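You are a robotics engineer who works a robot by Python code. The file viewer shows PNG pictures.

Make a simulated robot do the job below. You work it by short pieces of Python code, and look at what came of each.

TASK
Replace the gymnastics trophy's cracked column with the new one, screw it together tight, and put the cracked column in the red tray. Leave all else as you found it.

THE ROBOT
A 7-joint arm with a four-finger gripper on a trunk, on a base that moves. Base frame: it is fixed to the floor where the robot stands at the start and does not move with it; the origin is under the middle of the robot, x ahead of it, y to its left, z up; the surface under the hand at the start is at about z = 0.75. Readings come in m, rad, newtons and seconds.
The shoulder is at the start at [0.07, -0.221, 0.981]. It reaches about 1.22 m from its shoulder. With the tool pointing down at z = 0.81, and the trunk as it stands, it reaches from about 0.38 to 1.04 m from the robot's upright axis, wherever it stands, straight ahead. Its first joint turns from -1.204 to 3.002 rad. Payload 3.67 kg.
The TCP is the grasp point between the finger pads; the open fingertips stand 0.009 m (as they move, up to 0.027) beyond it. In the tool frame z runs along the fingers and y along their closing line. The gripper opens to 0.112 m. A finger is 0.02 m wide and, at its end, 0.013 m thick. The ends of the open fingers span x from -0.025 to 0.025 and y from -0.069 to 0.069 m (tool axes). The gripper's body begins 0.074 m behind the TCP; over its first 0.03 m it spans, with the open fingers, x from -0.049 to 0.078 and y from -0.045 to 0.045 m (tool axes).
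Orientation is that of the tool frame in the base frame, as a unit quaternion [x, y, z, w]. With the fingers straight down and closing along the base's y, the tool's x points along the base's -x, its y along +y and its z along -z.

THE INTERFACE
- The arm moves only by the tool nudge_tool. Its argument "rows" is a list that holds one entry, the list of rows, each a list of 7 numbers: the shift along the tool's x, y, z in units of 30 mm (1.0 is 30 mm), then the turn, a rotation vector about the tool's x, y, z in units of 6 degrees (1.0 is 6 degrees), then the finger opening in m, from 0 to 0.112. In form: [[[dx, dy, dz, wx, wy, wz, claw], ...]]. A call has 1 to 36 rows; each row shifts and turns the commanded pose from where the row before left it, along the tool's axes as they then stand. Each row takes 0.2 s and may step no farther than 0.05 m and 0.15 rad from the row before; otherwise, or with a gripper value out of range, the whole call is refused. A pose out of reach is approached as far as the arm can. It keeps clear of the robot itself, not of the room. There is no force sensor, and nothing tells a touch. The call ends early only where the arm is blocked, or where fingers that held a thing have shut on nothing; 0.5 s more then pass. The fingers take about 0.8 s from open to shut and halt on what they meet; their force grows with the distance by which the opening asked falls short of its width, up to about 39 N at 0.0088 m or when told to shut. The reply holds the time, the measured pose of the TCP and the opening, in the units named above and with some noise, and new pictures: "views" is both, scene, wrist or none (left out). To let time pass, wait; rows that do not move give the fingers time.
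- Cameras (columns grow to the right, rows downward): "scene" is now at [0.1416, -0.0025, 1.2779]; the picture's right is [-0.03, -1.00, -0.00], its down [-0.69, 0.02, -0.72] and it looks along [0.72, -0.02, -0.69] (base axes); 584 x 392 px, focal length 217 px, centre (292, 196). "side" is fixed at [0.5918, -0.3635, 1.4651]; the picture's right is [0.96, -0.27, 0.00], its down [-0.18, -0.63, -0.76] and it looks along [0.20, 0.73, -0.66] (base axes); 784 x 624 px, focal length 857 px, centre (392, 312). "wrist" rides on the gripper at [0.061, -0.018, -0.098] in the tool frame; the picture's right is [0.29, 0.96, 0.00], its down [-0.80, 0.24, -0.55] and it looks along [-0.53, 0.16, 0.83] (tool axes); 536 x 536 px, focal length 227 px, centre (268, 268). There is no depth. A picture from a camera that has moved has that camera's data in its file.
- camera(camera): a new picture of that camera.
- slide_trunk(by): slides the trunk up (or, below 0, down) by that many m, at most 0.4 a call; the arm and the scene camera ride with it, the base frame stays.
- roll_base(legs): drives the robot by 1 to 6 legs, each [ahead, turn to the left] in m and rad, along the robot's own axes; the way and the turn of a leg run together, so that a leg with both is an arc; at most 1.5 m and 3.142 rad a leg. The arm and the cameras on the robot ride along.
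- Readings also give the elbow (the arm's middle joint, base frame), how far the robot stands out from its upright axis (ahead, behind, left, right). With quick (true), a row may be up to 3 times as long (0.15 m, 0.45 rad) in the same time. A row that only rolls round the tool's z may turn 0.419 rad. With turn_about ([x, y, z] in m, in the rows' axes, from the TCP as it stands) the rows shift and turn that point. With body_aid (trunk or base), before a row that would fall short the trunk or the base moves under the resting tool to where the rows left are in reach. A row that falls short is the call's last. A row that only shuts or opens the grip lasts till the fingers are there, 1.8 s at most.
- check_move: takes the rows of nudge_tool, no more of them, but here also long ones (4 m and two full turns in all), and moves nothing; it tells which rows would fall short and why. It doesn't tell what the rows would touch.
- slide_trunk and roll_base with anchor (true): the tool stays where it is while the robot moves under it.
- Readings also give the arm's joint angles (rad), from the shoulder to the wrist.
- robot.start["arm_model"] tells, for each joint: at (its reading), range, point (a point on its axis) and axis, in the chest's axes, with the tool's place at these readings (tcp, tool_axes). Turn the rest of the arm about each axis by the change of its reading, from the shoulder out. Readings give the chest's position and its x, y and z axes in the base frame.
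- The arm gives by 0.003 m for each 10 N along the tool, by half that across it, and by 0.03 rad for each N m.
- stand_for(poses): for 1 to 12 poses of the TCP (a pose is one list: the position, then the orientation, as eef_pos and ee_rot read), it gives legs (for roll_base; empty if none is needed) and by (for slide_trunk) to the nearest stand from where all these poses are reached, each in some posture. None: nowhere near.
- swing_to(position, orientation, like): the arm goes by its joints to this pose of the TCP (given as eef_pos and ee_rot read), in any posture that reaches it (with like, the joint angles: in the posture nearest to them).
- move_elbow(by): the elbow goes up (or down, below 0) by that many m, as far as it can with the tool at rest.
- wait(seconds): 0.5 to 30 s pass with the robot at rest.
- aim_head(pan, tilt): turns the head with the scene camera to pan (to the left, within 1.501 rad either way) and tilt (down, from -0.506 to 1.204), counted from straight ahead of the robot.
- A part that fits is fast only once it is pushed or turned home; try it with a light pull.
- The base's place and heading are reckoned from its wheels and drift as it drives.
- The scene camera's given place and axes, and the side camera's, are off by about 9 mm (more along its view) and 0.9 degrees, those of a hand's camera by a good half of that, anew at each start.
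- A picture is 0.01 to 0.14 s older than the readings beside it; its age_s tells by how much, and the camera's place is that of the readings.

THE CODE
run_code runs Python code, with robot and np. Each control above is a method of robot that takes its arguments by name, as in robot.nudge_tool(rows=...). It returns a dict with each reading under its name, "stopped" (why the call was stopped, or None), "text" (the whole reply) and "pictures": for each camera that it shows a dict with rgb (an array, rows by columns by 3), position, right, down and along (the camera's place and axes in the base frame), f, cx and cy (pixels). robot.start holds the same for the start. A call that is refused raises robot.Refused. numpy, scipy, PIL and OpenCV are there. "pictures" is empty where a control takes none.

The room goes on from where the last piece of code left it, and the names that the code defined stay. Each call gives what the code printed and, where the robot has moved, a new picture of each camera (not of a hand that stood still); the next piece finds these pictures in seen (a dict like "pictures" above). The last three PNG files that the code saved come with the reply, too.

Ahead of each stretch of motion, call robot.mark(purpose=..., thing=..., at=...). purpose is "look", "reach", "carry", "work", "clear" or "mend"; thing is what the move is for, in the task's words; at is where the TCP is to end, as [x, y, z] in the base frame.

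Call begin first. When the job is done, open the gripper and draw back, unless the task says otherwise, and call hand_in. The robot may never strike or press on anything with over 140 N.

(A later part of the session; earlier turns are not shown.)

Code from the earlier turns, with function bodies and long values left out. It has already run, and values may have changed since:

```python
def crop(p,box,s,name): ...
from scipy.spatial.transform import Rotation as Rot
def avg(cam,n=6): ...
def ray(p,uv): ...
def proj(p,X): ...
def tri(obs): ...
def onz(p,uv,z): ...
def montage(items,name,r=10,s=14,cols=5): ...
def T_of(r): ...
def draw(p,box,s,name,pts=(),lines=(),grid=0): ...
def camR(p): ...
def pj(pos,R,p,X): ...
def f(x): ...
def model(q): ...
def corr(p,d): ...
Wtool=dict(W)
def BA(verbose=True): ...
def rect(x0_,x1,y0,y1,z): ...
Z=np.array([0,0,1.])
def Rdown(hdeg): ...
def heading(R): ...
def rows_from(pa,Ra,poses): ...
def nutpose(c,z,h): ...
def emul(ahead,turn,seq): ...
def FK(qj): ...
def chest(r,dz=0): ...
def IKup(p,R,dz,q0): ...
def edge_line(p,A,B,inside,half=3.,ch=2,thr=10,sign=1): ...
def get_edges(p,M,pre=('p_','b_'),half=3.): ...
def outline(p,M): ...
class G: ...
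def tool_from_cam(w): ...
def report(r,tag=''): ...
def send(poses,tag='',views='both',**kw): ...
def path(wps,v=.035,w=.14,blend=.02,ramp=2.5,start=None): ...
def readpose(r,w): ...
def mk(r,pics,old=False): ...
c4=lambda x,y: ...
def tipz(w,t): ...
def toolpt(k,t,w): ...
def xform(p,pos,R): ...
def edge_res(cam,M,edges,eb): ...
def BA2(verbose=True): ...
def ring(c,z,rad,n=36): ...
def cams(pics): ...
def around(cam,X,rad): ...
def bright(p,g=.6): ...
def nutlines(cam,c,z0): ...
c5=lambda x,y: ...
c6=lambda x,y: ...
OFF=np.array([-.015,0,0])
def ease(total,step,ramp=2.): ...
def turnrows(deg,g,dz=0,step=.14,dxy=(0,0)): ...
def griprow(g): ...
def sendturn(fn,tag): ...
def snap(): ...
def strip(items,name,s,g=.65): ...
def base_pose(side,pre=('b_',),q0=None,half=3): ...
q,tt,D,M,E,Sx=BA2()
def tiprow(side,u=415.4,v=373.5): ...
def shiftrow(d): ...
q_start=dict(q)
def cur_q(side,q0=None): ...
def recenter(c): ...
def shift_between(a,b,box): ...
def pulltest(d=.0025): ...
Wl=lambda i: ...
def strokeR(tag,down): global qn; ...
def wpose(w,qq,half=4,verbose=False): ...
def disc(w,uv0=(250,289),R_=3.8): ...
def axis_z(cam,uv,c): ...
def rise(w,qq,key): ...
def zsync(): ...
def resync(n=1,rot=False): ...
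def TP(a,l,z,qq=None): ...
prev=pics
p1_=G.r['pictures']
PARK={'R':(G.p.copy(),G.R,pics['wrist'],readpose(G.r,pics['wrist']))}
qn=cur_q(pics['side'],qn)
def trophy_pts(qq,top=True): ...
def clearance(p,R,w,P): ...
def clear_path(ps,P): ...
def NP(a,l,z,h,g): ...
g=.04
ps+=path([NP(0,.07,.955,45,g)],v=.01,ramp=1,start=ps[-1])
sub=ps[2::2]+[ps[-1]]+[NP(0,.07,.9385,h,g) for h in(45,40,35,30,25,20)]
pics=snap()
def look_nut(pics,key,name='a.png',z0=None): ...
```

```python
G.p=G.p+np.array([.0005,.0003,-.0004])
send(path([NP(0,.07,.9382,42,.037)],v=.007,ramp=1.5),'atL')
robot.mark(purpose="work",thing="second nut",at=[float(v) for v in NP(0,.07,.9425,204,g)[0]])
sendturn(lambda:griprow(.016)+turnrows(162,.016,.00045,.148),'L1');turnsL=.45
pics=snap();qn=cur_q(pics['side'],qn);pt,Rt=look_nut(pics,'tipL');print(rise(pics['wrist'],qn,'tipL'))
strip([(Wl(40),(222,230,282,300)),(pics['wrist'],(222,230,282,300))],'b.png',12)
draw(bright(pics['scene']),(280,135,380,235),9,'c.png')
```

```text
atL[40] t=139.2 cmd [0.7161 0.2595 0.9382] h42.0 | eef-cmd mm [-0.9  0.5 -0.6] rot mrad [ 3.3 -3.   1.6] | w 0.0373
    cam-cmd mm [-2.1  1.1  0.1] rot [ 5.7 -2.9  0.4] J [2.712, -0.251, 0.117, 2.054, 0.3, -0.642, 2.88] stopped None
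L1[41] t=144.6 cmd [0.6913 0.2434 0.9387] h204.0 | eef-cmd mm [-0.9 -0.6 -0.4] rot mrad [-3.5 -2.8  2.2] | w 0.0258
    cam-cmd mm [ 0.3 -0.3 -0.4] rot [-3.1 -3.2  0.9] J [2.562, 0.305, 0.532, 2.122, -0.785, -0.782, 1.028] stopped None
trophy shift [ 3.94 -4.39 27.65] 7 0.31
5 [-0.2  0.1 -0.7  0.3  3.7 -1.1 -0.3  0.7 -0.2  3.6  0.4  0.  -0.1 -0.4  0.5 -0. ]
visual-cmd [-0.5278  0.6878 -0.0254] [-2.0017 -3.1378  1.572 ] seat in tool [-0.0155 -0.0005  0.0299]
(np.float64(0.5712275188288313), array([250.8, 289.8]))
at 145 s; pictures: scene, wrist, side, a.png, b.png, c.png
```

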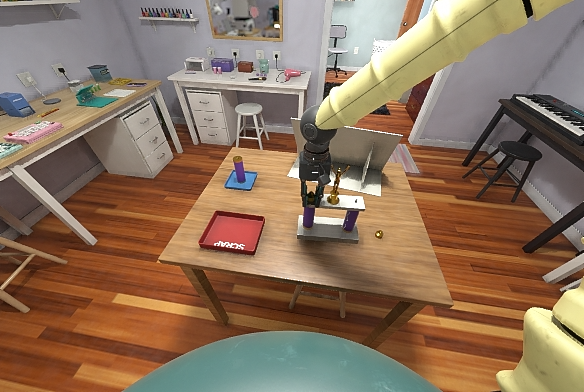

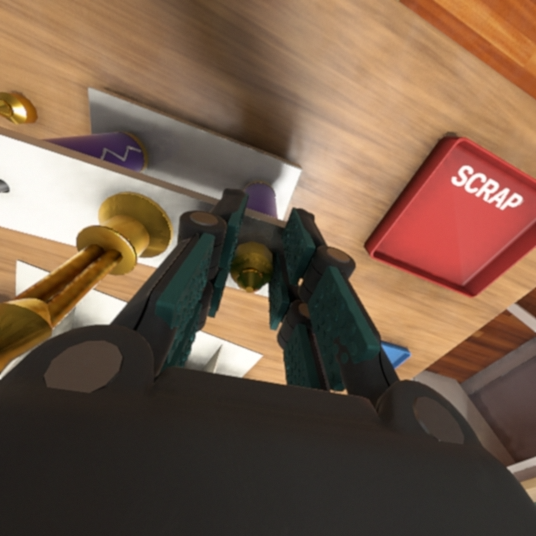

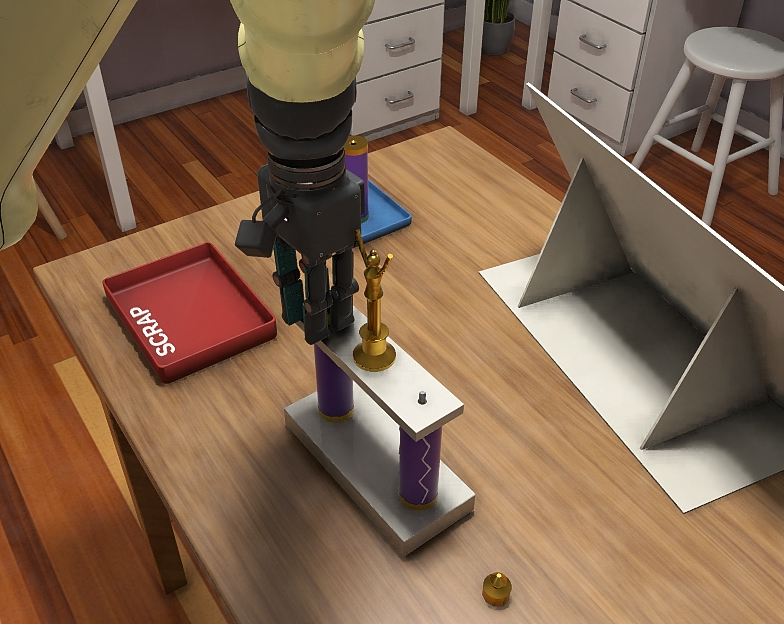

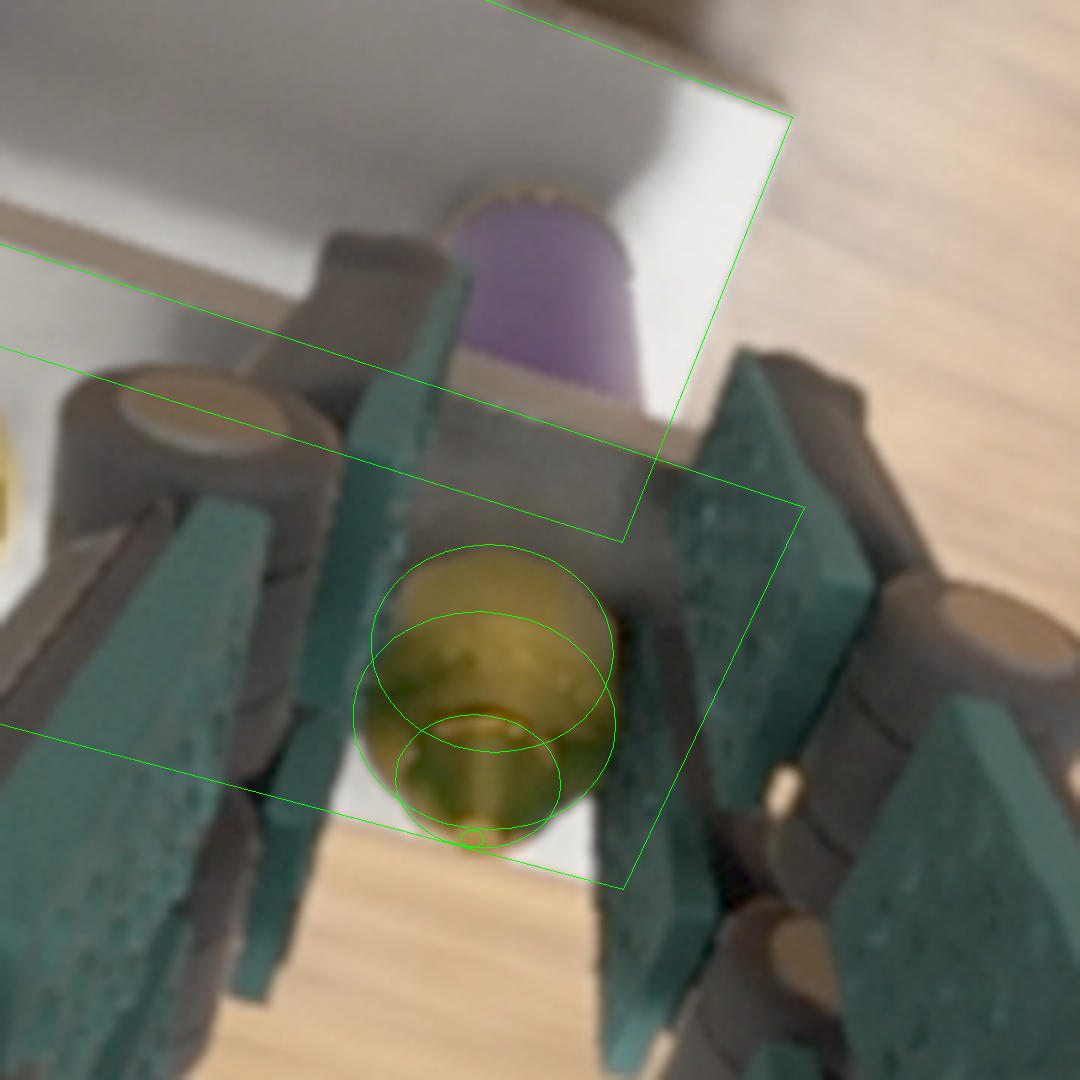

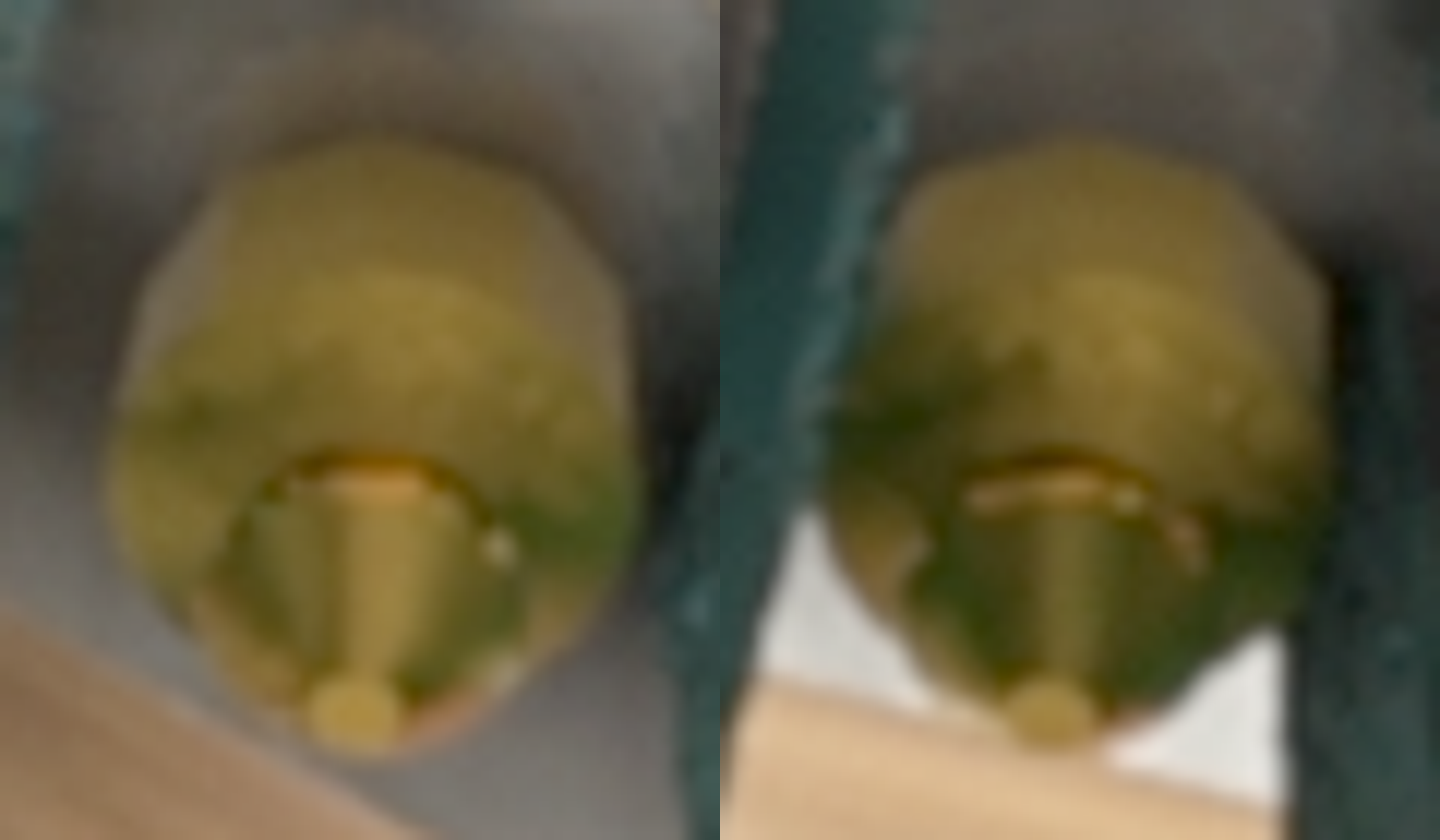

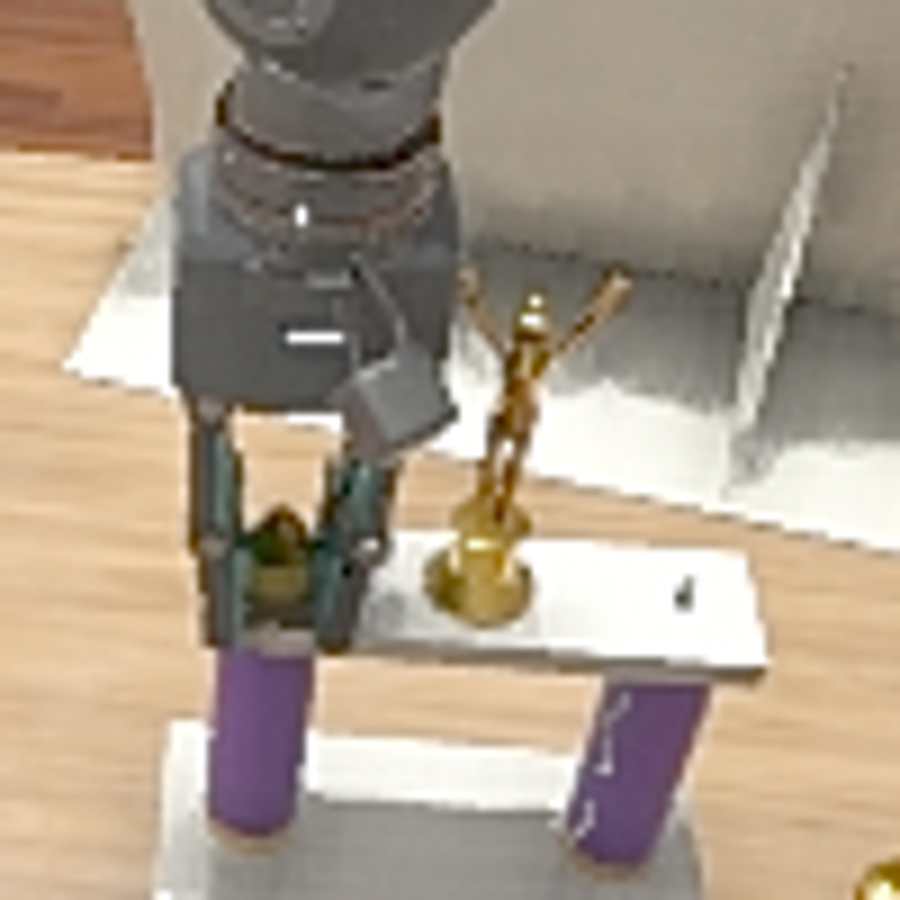

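```python
def err_now(n=2):
    return np.mean([readpose(l['r'],l['r']['pictures']['wrist'])[0]-l['p'] for l in G.log[-n:]],0)
def strokeL(dz=.00045):
    global qn,turnsL
    d=recenter(model(qn)['tipL']);assert np.linalg.norm(d)<.002,d
    sendturn(lambda:griprow(.037)+turnrows(-162,.037,0,.148,d),'back')
    pics=snap();qn=cur_q(pics['side'],qn);d=recenter(model(qn)['tipL']);assert np.linalg.norm(d)<.0015,d
    assert np.abs(err_now()).max()<.0025
    sendturn(lambda:griprow(.016)+turnrows(162,.016,dz,.148),'L');turnsL+=.45
    pics=snap();print('turns',turnsL,'rise',rise(pics['wrist'],qn,'tipL'))
for k in range(4):strokeL()
```

```text
back[42] t=150.4 cmd [0.7163 0.2599 0.9387] h42.0 | eef-cmd mm [-3.  -0.5 -1.3] rot mrad [1.9 0.7 1.6] | w 0.0369
    cam-cmd mm [-1.   0.3 -0.1] rot [ 2.3  2.2 -0.6] J [2.709, -0.251, 0.115, 2.053, 0.302, -0.646, 2.878] stopped None
trophy shift [ 3.92 -4.39 27.64] 7 0.22
L[43] t=155.8 cmd [0.6915 0.2438 0.9391] h204.0 | eef-cmd mm [-0.2 -0.3  0.5] rot mrad [ 0.8 -3.9  2.2] | w 0.0259
    cam-cmd mm [ 0.8  0.4 -0.8] rot [-1.1 -2.   0.1] J [2.562, 0.309, 0.534, 2.122, -0.789, -0.782, 1.03] stopped None
turns 0.9 rise (np.float64(1.6446198280339437), array([251.2, 288.6]))
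back[44] t=161.0 cmd [0.7163 0.2599 0.9391] h42.0 | eef-cmd mm [-0.8 -1.5 -0.9] rot mrad [1.9 0.7 3.5] | w 0.0367
    cam-cmd mm [-1.2  0.4 -0.3] rot [4.3 1.5 1.3] J [2.71, -0.244, 0.12, 2.054, 0.29, -0.641, 2.887] stopped None
trophy shift [ 3.93 -4.38 27.35] 7 0.22
L[45] t=166.1 cmd [0.6914 0.2438 0.9396] h204.0 | eef-cmd mm [-1.4 -0.6 -0.6] rot mrad [ 3.2 -5.5  4.1] | w 0.0257
    cam-cmd mm [-0.5  0.2 -0.3] rot [ 1.9 -3.9  1.2] J [2.564, 0.309, 0.532, 2.126, -0.791, -0.777, 1.031] stopped None
turns 1.35 rise (np.float64(1.9540135213719885), array([250.8, 289.8]))
back[46] t=171.2 cmd [0.7163 0.2599 0.9396] h42.0 | eef-cmd mm [-1.5 -0.1 -1. ] rot mrad [ 4.4 -0.4  5.3] | w 0.0372
    cam-cmd mm [-2.8  0.4  0.7] rot [ 5.8 -0.1  3. ] J [2.712, -0.244, 0.119, 2.054, 0.293, -0.642, 2.88] stopped None
trophy shift [ 3.87 -4.3  28.26] 7 0.37
L[47] t=176.6 cmd [0.6915 0.2438 0.94  ] h204.0 | eef-cmd mm [-1.2 -0.7 -1.8] rot mrad [ 3.6 -7.4  0.2] | w 0.0262
    cam-cmd mm [-1.2  0.4  0.7] rot [ 1.6 -6.1  0.3] J [2.559, 0.316, 0.539, 2.124, -0.803, -0.784, 1.044] stopped None
turns 1.8 rise (np.float64(1.8624429284018302), array([250.2, 289.8]))
back[48] t=181.8 cmd [0.7162 0.26   0.94  ] h42.0 | eef-cmd mm [-2.   0.1 -2.1] rot mrad [-3.3  3.   3.5] | w 0.0369
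    cam-cmd mm [-1.2  1.4 -2. ] rot [1.9 4.  2.9] J [2.71, -0.248, 0.119, 2.051, 0.291, -0.648, 2.885] stopped None
trophy shift [ 3.96 -4.14 31.45] 7 0.32
L[49] t=186.9 cmd [0.6914 0.2438 0.9405] h204.0 | eef-cmd mm [-1.8 -1.4 -1.5] rot mrad [2.  0.4 0.2] | w 0.0252
    cam-cmd mm [-1.3 -0.3 -2.3] rot [ 4.1 -1.1 -2.7] J [2.559, 0.318, 0.539, 2.124, -0.796, -0.785, 1.038] stopped None
turns 2.25 rise (np.float64(2.424266019527121), array([250.2, 290.4]))
at 187 s; pictures: scene, wrist, side
```

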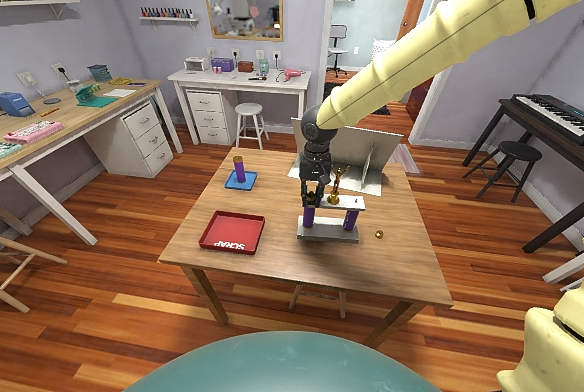

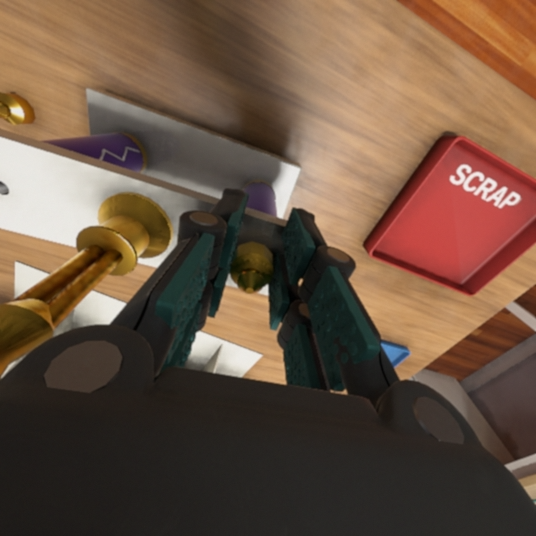

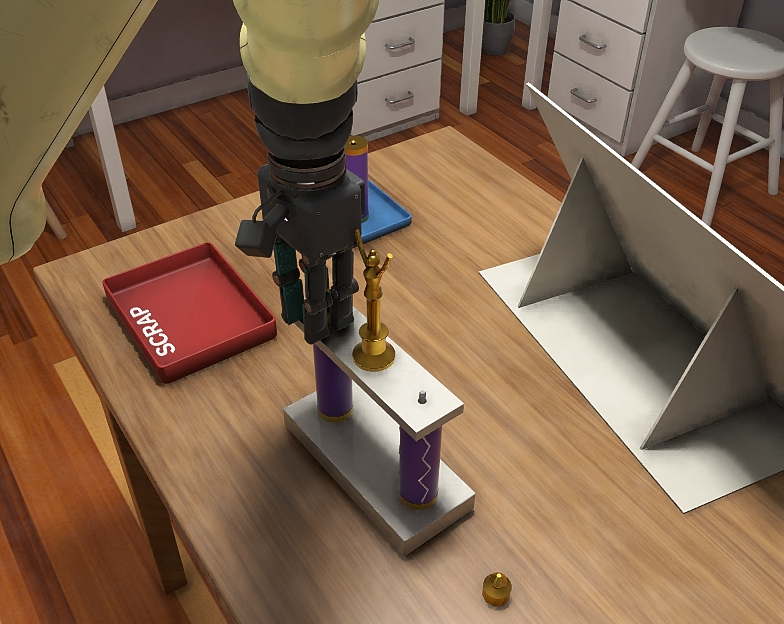

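```python
def soft(n=2,gp=.6,gr=.4):
    L=[l for l in G.log[-n:] if 'wrist' in l['r']['pictures']];ds=[];rs=[]
    for l in L:
        p,R=readpose(l['r'],l['r']['pictures']['wrist']);ds.append(p-l['p']);rs.append((R*l['R'].inv()).as_rotvec())
    d=gp*np.mean(ds,0);dr=Rot.from_rotvec(gr*np.mean(rs,0));G.p=G.p+d;G.R=dr*G.R
    for l in G.log[-4:]:l['p']=l['p']+d;l['R']=dr*l['R']
def arc(c,z,h0,h1,g,step=.146):
    """turn about the nut's axis to heading h1, easing onto centre c, height z and the upright"""
    c0=G.p+G.R.apply(OFF);c1=np.r_[c[:2],z];e0=(G.R*Rdown(h0).inv()).as_rotvec();out=[]
    for t in np.cumsum(ease(np.radians(h1-h0),step)):
        R=Rot.from_rotvec(e0*(1-t))*Rdown(h0+(h1-h0)*t);out.append((c0+(c1-c0)*t-R.apply(OFF),R,g))
    return out
def strokeL(dz=.0005):
    global qn,turnsL
    soft();d=recenter(model(qn)['tipL']);assert np.linalg.norm(d)<.003,d
    send([(G.p,G.R,.037)]+arc(model(qn)['tipL'],.9383+turnsL*.001,204,42,.037),'back')
    pics=snap();qn=cur_q(pics['side'],qn);d=recenter(model(qn)['tipL']);assert np.linalg.norm(d)<.0015,d
    assert np.abs(err_now()).max()<.0025
    sendturn(lambda:griprow(.016)+turnrows(162,.016,dz,.148),'L');turnsL+=.45
    pics=snap();qn=cur_q(pics['side'],qn);print('turns',turnsL,'rise',rise(pics['wrist'],qn,'tipL'))
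qn=cur_q(seen['side'],qn)
for k in range(4):strokeL()
```

```text
trophy shift [ 3.57 -4.04 36.65] 7 0.28
back[50] t=192.0 cmd [0.7154 0.26   0.9405] h42.0 | eef-cmd mm [-0.9 -1.2 -0.4] rot mrad [ 3.   3.3 -1. ] | w 0.0371
    cam-cmd mm [-1.4 -0.3  0.4] rot [ 5.6  4.3 -0.2] J [2.712, -0.243, 0.12, 2.053, 0.291, -0.648, 2.887] stopped None
trophy shift [ 3.57 -4.04 36.52] 7 0.43
L[51] t=197.2 cmd [0.6905 0.2439 0.9411] h204.0 | eef-cmd mm [-0.7 -1.1 -1. ] rot mrad [3.9 0.8 2.2] | w 0.0259
    cam-cmd mm [-0.1  1.1 -1.1] rot [2.7 0.9 3.4] J [2.557, 0.321, 0.545, 2.122, -0.799, -0.791, 1.037] stopped None
trophy shift [ 3.64 -3.97 36.36] 7 0.28
turns 2.7 rise (np.float64(2.8110002918235284), array([250. , 289.2]))
back[52] t=202.4 cmd [0.7155 0.2601 0.941 ] h42.0 | eef-cmd mm [-1.2 -0.6 -0.6] rot mrad [-3.3  3.  -2.9] | w 0.0366
    cam-cmd mm [-1.2  0.1 -1. ] rot [-0.5  3.2 -3.3] J [2.712, -0.237, 0.126, 2.053, 0.267, -0.648, 2.911] stopped None
trophy shift [ 3.67 -3.92 35.59] 7 0.29
L[53] t=207.8 cmd [0.6906 0.2439 0.9415] h204.0 | eef-cmd mm [-0.5 -0.9 -0.6] rot mrad [3.9 0.8 2.2] | w 0.0256
    cam-cmd mm [ 1.  -0.5 -1. ] rot [ 1.8 -0.3 -1. ] J [2.555, 0.325, 0.546, 2.121, -0.801, -0.794, 1.04] stopped None
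trophy shift [ 3.69 -3.87 35.78] 7 0.28
turns 3.1500000000000004 rise (np.float64(3.2066447408568117), array([250.6, 289. ]))
back[54] t=213.4 cmd [0.7155 0.2602 0.9415] h42.0 | eef-cmd mm [ 0.6 -2.3 -0.6] rot mrad [1.9 0.7 1.6] | w 0.0371
    cam-cmd mm [ 0.3  0.6 -1.2] rot [1.4 2.8 0.8] J [2.71, -0.239, 0.122, 2.049, 0.276, -0.649, 2.899] stopped None
trophy shift [ 3.71 -3.82 35.28] 7 0.27
L[55] t=218.7 cmd [0.6907 0.2441 0.942 ] h204.0 | eef-cmd mm [-0.6 -0.2 -1. ] rot mrad [3.5 2.8 6.5] | w 0.0258
    cam-cmd mm [-0.8 -1.2 -1.2] rot [1.2 0.4 3.8] J [2.555, 0.326, 0.548, 2.122, -0.799, -0.796, 1.035] stopped None
trophy shift [ 4.19 -3.54 29.89] 7 0.26
turns 3.6000000000000005 rise (np.float64(4.1085943991054465), array([249.8, 291.4]))
back[56] t=224.0 cmd [0.7164 0.2607 0.9419] h42.0 | eef-cmd mm [-0.3 -0.5 -1.8] rot mrad [3.  3.3 1.6] | w 0.0370
    cam-cmd mm [ 0.6  1.2 -2.1] rot [ 3.6  4.3 -1.7] J [2.709, -0.237, 0.124, 2.046, 0.274, -0.651, 2.902] stopped None
trophy shift [ 4.16 -3.53 30.09] 7 0.29
L[57] t=229.4 cmd [0.6916 0.2445 0.9424] h204.0 | eef-cmd mm [-0.1 -0.5 -1.9] rot mrad [ 3.5  2.8 -4.1] | w 0.0252
    cam-cmd mm [-0.1  0.  -1.6] rot [ 0.2 -0.7 -2. ] J [2.552, 0.328, 0.55, 2.119, -0.806, -0.799, 1.047] stopped None
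trophy shift [ 4.98 -2.98 20.34] 7 0.23
turns 4.050000000000001 rise (np.float64(4.132610682001724), array([249.2, 292.4]))
at 229 s; pictures: scene, wrist, side
```

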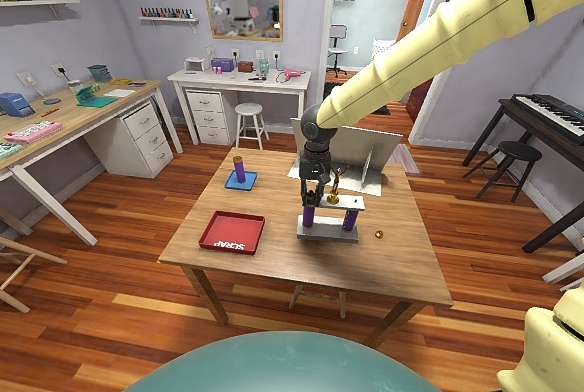

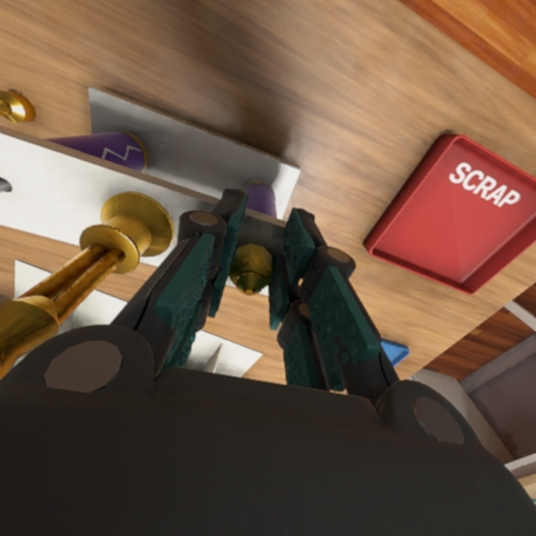

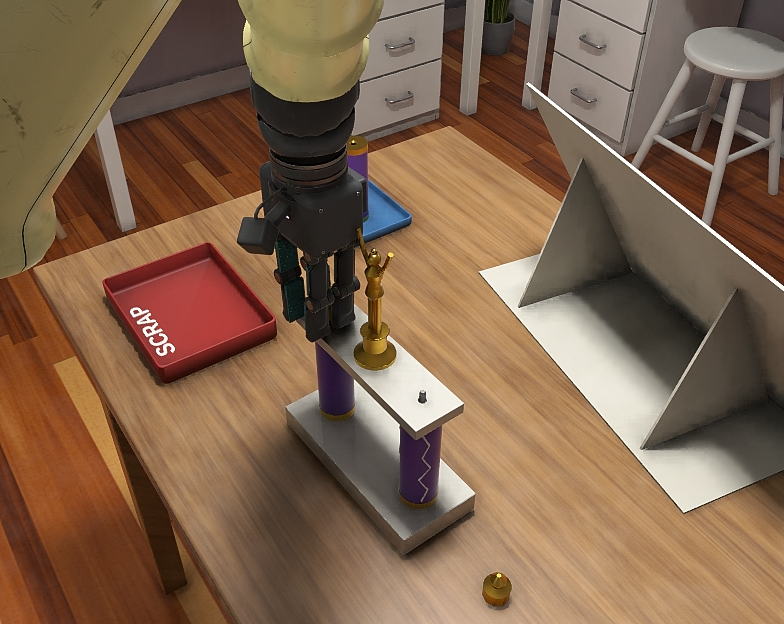

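```python
prev,pics=pulltest(.002)
fs=shift_between(prev['wrist'],pics['wrist'],(70,190,170,260));print(fs,rise(pics['wrist'],qn,'tipL'))
```

```text
pull[58] t=230.0 cmd [0.6916 0.2445 0.9444] h204.0 | eef-cmd mm [-1.   0.3 -1.7] rot mrad [ 3.5  2.8 -4.1] | w 0.0252
    cam-cmd mm [ 1.5  0.5 -0.8] rot [ 0.7  1.3 -3.2] J [2.553, 0.33, 0.552, 2.117, -0.803, -0.803, 1.044] stopped None
[ 2.56 -2.25] (np.float64(6.837850220670471), array([248.8, 292.4]))
at 230 s; pictures: scene, wrist, side, b.png
```

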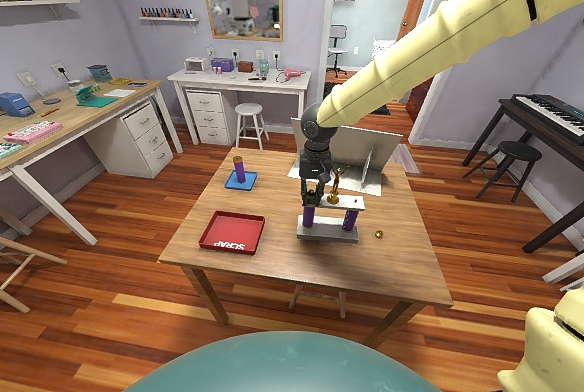

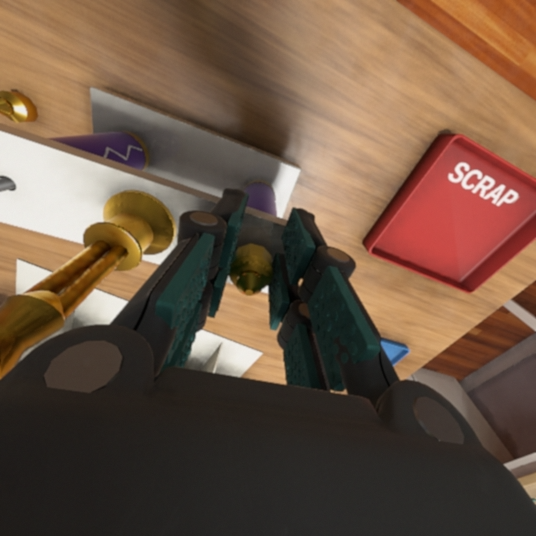

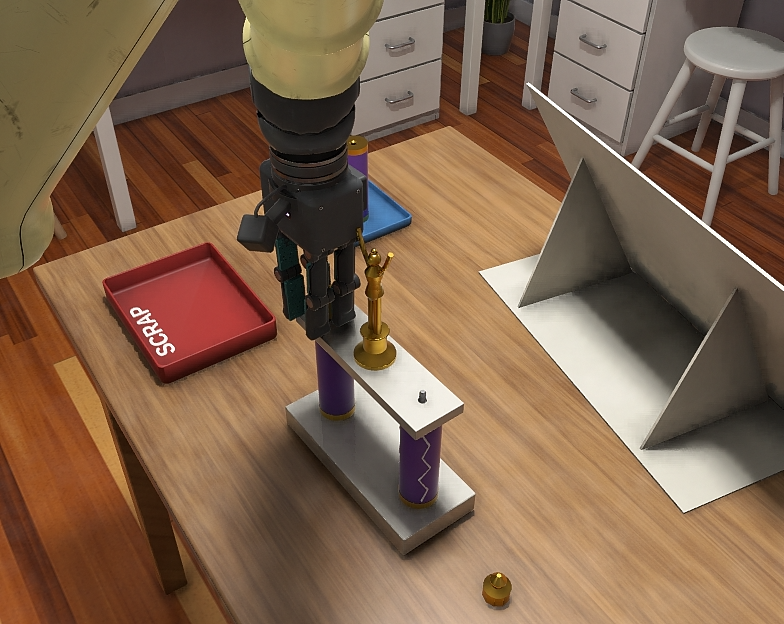

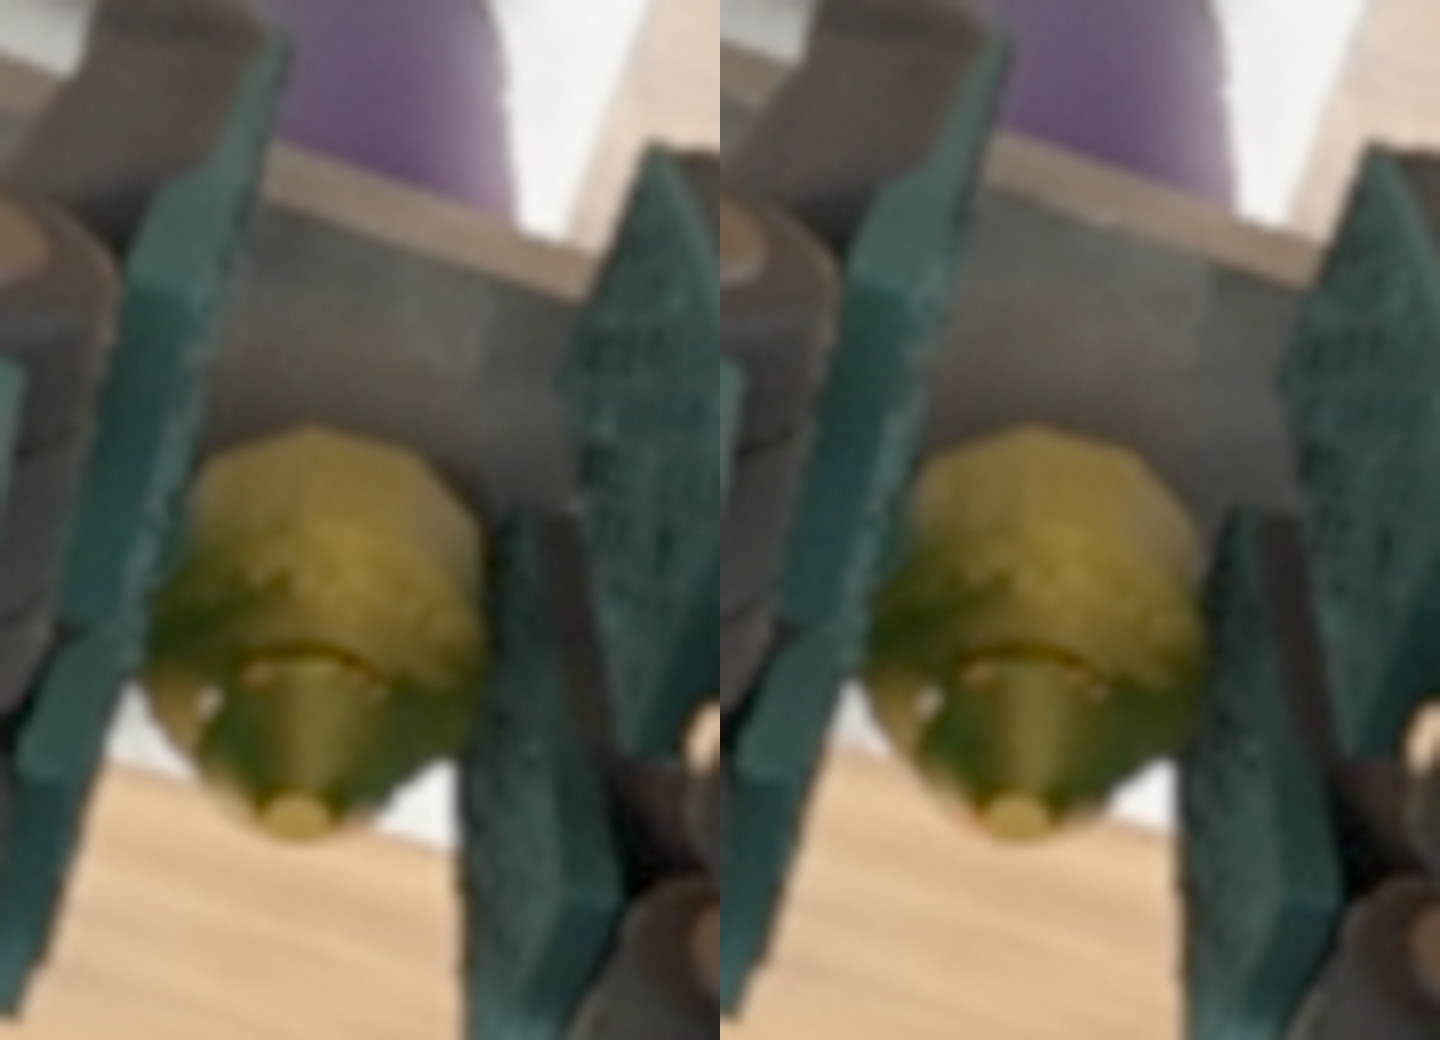

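```python
soft(1,.8,.3);g=.016
robot.mark(purpose="carry",thing="second nut",at=[float(v) for v in NP(-.112,.095,.777,170,g)[0]])
ps=path([(G.p+Z*.016,G.R,g)],v=.008,ramp=1)
ps+=path([NP(-.02,.075,.967,201,g),NP(-.112,.095,.95,183,g),NP(-.112,.095,.79,170,g)],v=.03,blend=.04,ramp=2,start=ps[-1])
ps+=path([NP(-.112,.095,.777,170,g)],v=.005,ramp=1,start=ps[-1])
clear_path(ps,trophy_pts(qn))
send(ps,'parkL');p1_=G.r['pictures']
robot.mark(purpose="clear",thing="second nut",at=[float(v) for v in G.p+Z*.1])
send([(G.p,G.R,.04)],'open');pics=snap()
strip([(p1_['wrist'],(212,190,302,320)),(pics['wrist'],(212,190,302,320))],'b.png',8)
PARK['L']=(G.p.copy(),G.R,pics['wrist'],readpose(G.r,pics['wrist']))
```

```text
clearance [(4, 'body'), (4, 'body'), (4, 'body'), (4, 'body'), (7, 'body'), (21, 'body'), (29, 'f+'), (44, 'f+'), (58, 'f+'), (67, 'f+'), (68, 'f+'), (66, 'f+'), (54, 'box'), (48, 'box'), (44, 'f+'), (44, 'f+'), (44, 'f+'), (44, 'f+'), (44, 'f+'), (44, 'f+')]
parkL[59] t=234.2 cmd [0.5785 0.2367 0.777 ] h170.0 | eef-cmd mm [-0.8  0.2  0.9] rot mrad [0.  0.  4.3] | w 0.0252
    cam-cmd mm [0.9 1.4 0.7] rot [-2.5 -1.3  2.9] J [2.475, -0.14, 0.375, 2.306, -0.653, -0.209, 1.693] stopped None
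open[60] t=234.8 cmd [0.5785 0.2367 0.777 ] h170.0 | eef-cmd mm [-0.5  2.7 -0.2] rot mrad [ 1.8 -2.2 -1.7] | w 0.0400
    cam-cmd mm [ 0.1  1.  -0. ] rot [ 1.9 -1.1 -1.7] J [2.475, -0.141, 0.375, 2.306, -0.649, -0.206, 1.696] stopped None
at 235 s; pictures: scene, wrist, side, b.png
```

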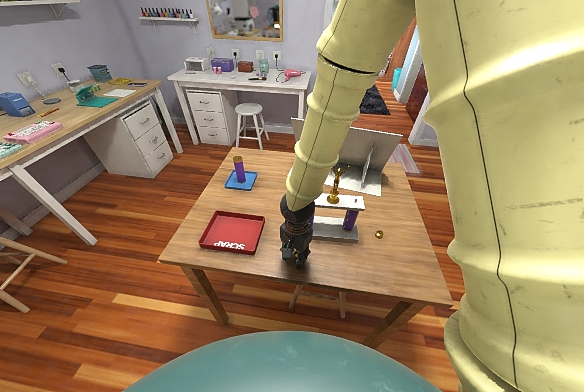

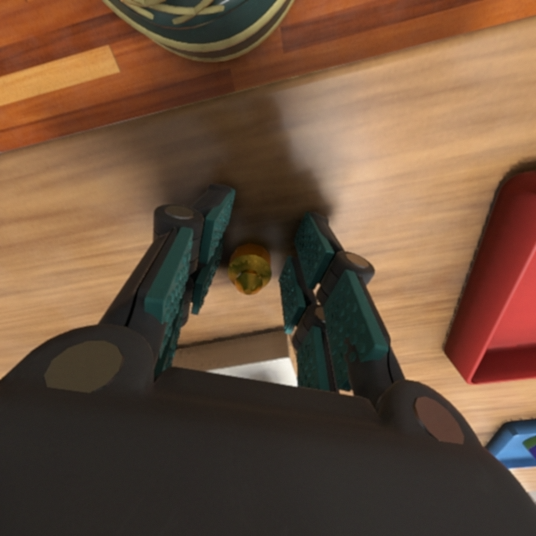

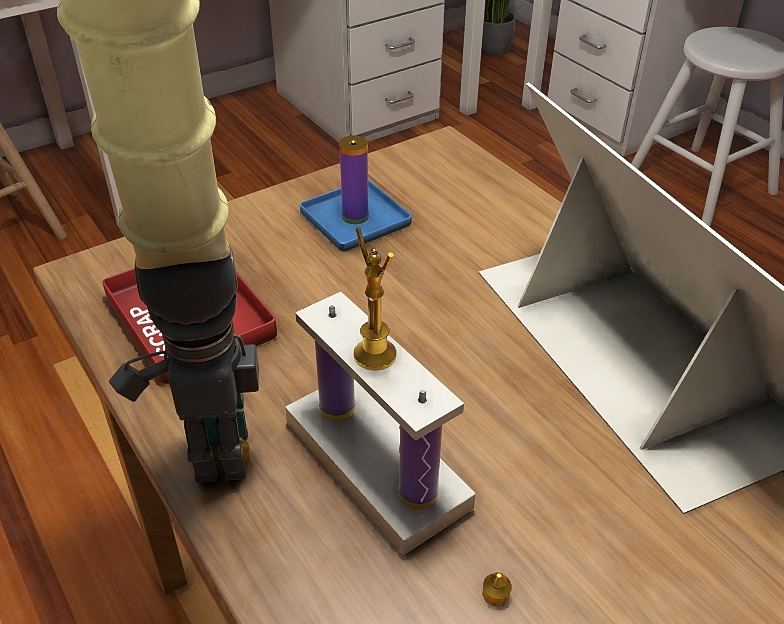

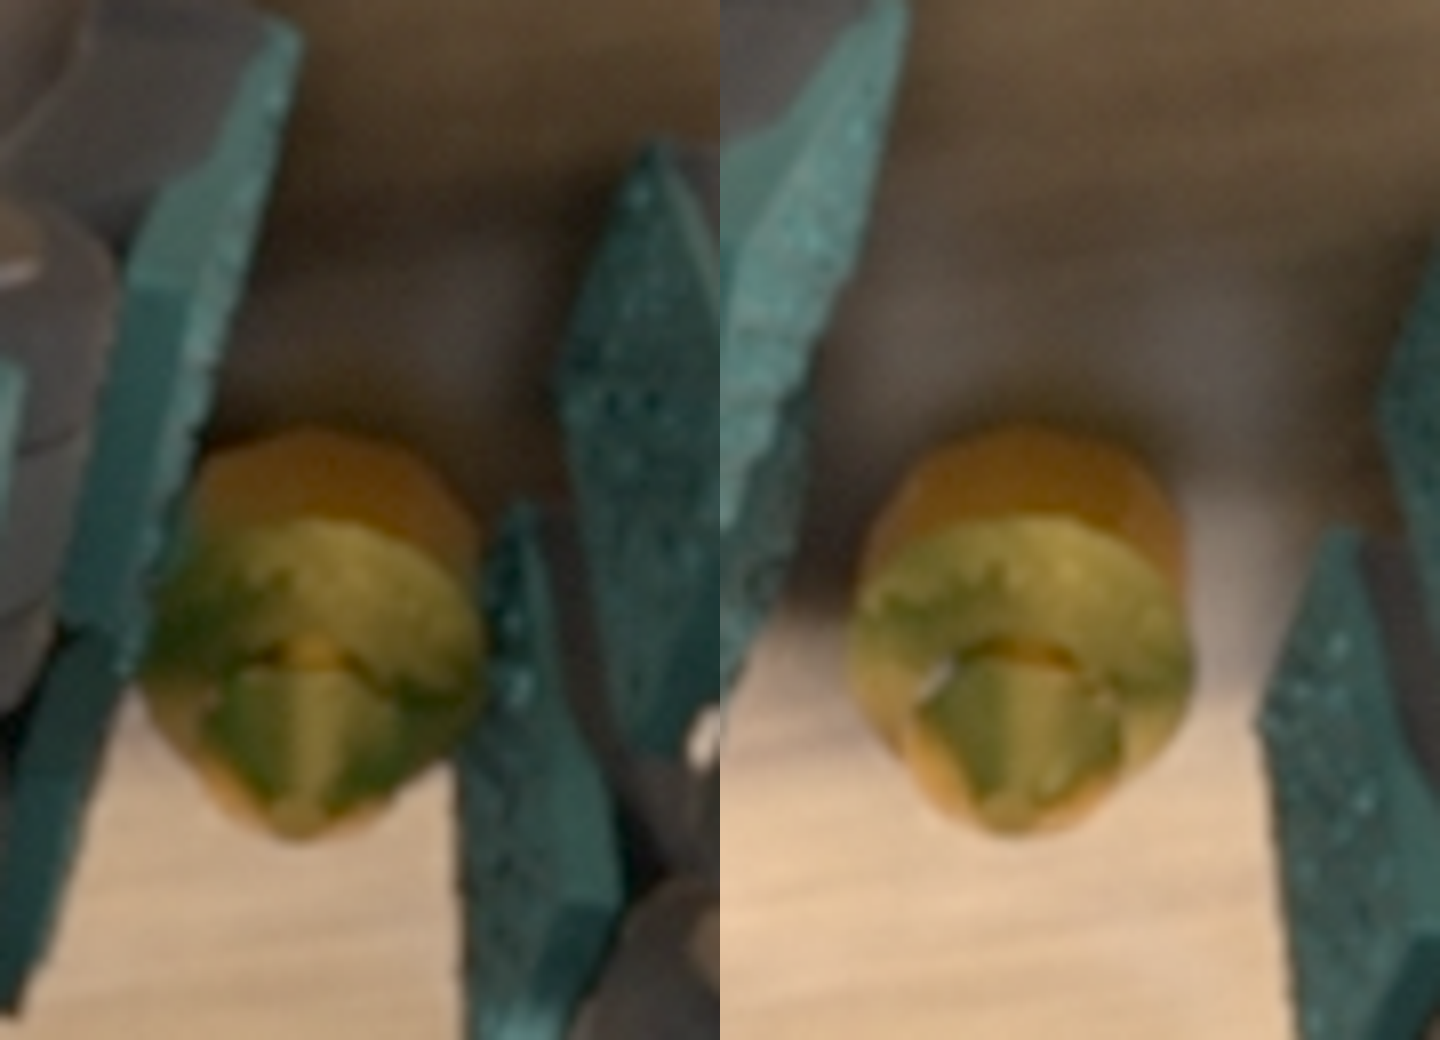

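```python
def part_q(side,pre,q0):
    q0=dict(q0)
    for it in range(2):
        d,n,res_=base_pose(side,(pre,),q0);q0['cx']+=d[0]/1e3;q0['cy']+=d[1]/1e3;q0['yaw']+=d[2]/1e3
    print(pre,'shift',np.round([(q0[k]-q_start[k])*1e3 for k in('cx','cy','yaw')],2),n,res_);return q0
side_plate_on=pics['side']
qb=part_q(pics['side'],'b_',qn);qp=part_q(pics['side'],'p_',qn)
Sv,Wv,Hv=cams(pics);pa,Ra=readpose(G.r,pics['wrist'])
draw(bright(Sv),(100,300,280,500),5,'a.png',lines=[proj(Sv,pa+Ra.apply(rect(-.049,-.028,-.017,.017,z))) for z in(-.087,-.123)])
draw(Sv,(290,285,470,445),6,'b.png',lines=[proj(Sv,ring(TP(0,l,0,qb),z,r_)) for l in(-.07,.07) for z,r_ in((qb['zp'],.004),(qb['zp']+.01,.003))])
def platepose(qq,dl=.0705,dz=0,tilt=3.5,g=.07,da=0):
    R=Rdown(np.degrees(qq['yaw'])+90)*Rot.from_rotvec([0,-np.radians(tilt),0])
    tip=TP(da,dl,qq['zp']-.0088+dz,qq);return tip-R.apply([0,0,.0257]),R,g
p,R,_=platepose(qp);print(p,R.apply([0,0,-1])@(TP(0,1,0,qp)-TP(0,0,0,qp)),[(p+R.apply([x,0,.0257]))[2]-qp['zp'] for x in(-.025,.025)])
print(clearance(p,R,.07,trophy_pts(qp)[:32]))
ps=path([(G.p+Z*.06,G.R,.045),(TP(-.10,.115,.96,qp),Rdown(140),.06),platepose(qp,.082,.045),platepose(qp,.074,.018)],v=.032,blend=.05)
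clear_path(ps,trophy_pts(qp))
```

```text
b_ shift [ 4.97 -2.99 20.6 ] 4 0.19
p_ shift [ 4.97 -3.01 20.76] 4 0.14
[0.7059 0.2533 0.9256] 0.06104853953485688 [np.float64(-0.007273786511628577), np.float64(-0.010326213488371483)]
(np.float64(0.004276513021779099), 'box')
clearance [(42, 'f+'), (42, 'f+'), (49, 'box'), (54, 'f+'), (45, 'f+'), (36, 'f+'), (24, 'f+'), (24, 'f+'), (32, 'f+'), (29, 'box'), (20, 'box'), (8, 'box'), (7, 'box')]
at 235 s; pictures: a.png, b.png
```

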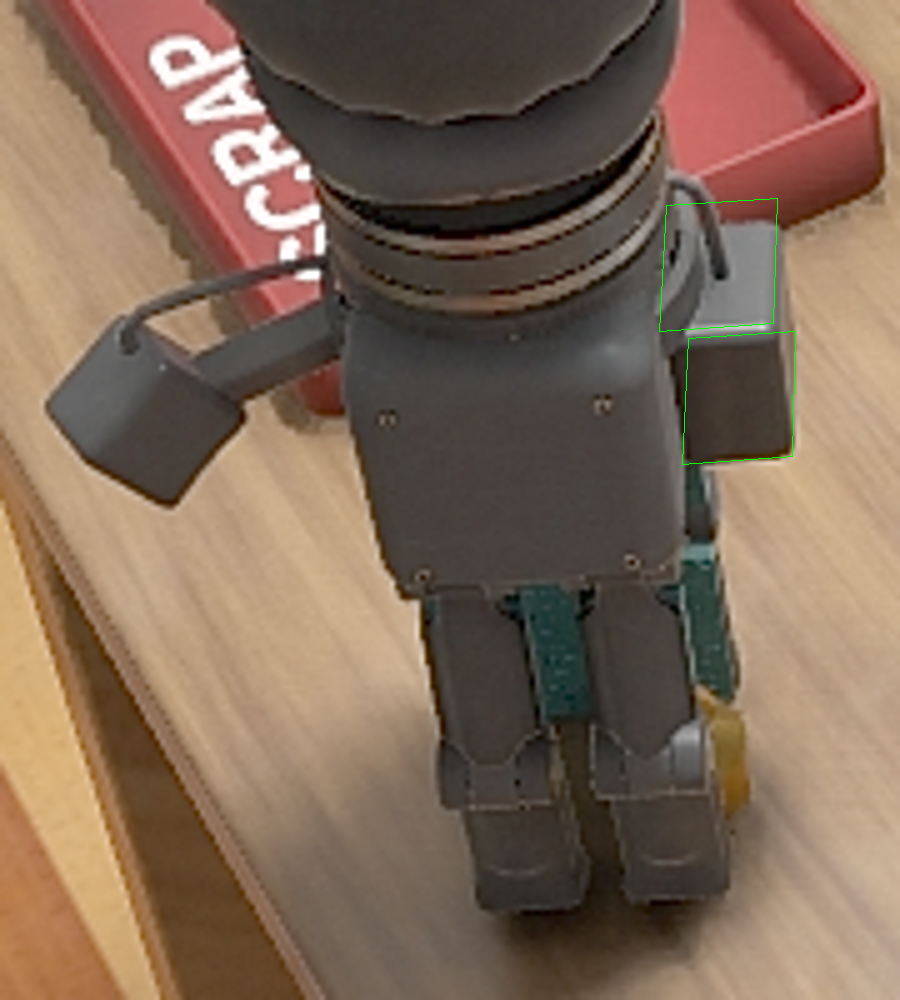

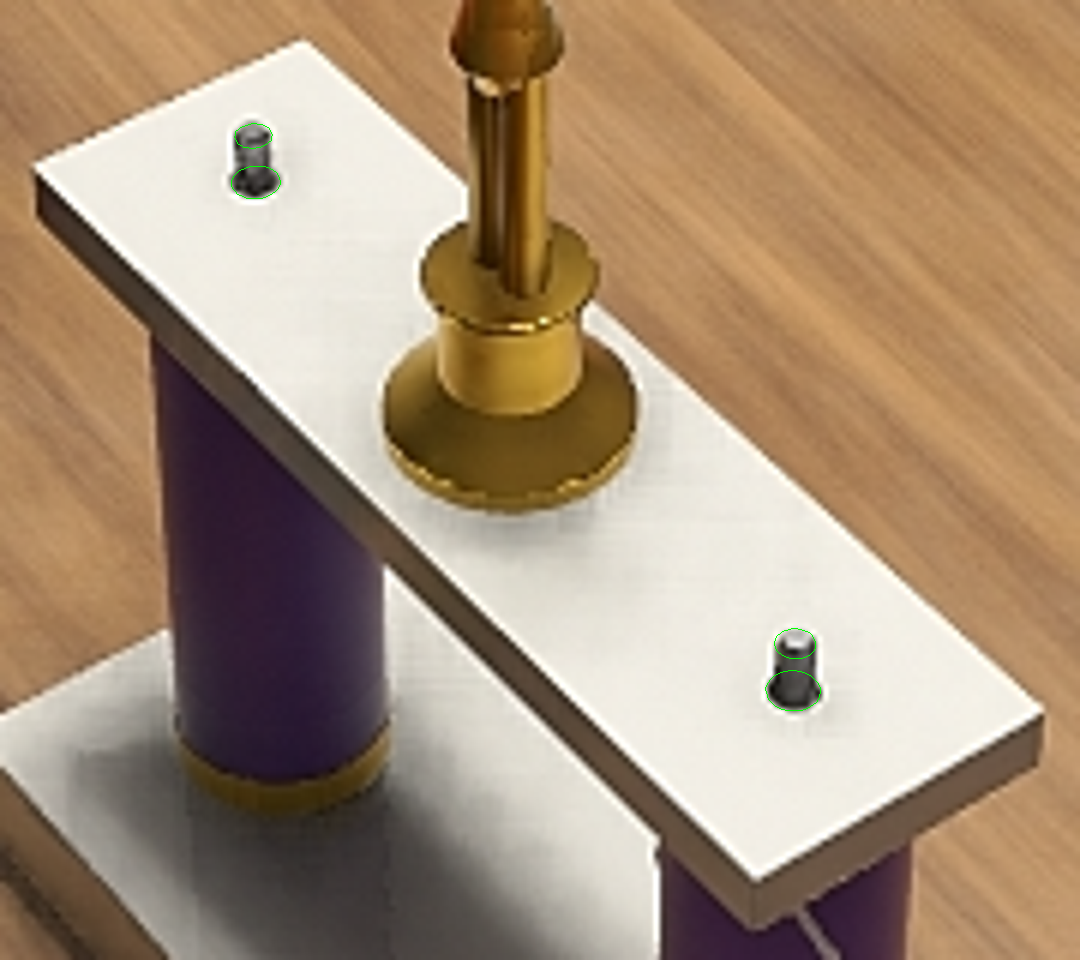

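```python
soft(2,.6,.3)
robot.mark(purpose="reach",thing="trophy's top plate with the figure",at=[float(v) for v in platepose(qp)[0]])
ps=path([(G.p+Z*.06,G.R,.045),(TP(-.10,.115,.96,qp),Rdown(140),.06),platepose(qp,.084,.048),platepose(qp,.075,.02)],v=.032,blend=.05)
ps+=path([platepose(qp)],v=.008,ramp=1.5,start=ps[-1])
send(ps,'atPlate');pics=snap();qn=cur_q(pics['side'],qn)
def vis_tool(pics,qq,verbose=True):
    cam=wpose(pics['wrist'],qq,verbose=verbose);Wt=corr(Wtool,D['W'])
    Rt=camR(cam)*camR(Wt).inv();pt=cam['position']-Rt.apply(Wt['position'])
    print('visual-cmd',(pt-G.p)*1e3,(Rt*G.R.inv()).as_rotvec()*1e3);return pt,Rt,cam
pt,Rt,cam=vis_tool(pics,qn)
for l in(.07,-.07):print('hole in tool',Rt.inv().apply(TP(0,l,qn['zp'])-pt))
draw(bright(cam),(150,150,400,400),4,'a.png',lines=outline(cam,model(qn)))
draw(bright(pics['side']),(260,130,460,400),4,'b.png');draw(bright(pics['scene']),(275,135,375,235),9,'c.png')
```

```text
atPlate[61] t=238.5 cmd [0.7059 0.2533 0.9256] h111.3 | eef-cmd mm [ 0.5 -1.3 -1.6] rot mrad [-2.2 -0.4 -0. ] | w 0.0709
    cam-cmd mm [ 0.1 -0.3 -1.4] rot [-3.9  2.2 -3.9] J [2.656, -0.052, 0.279, 2.07, -0.244, -0.632, 2.176] stopped None
trophy shift [ 4.99 -3.03 20.04] 6 0.2
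6 [ 0.9 -0.1  0.1  0.3  0.1 -0.2 -0.6 -2.1 -1.5 -0.1  2.  -0.7 -0.   0.4  0.4 -0.2  2.2 -0.1]
visual-cmd [ 1.585  -1.423  -1.6624] [-1.9782 -0.7576 -1.1332]
hole in tool [ 0.0008 -0.0009  0.0152]
hole in tool [-0.139  -0.0008  0.024 ]
at 239 s; pictures: scene, wrist, side, a.png, b.png, c.png
```

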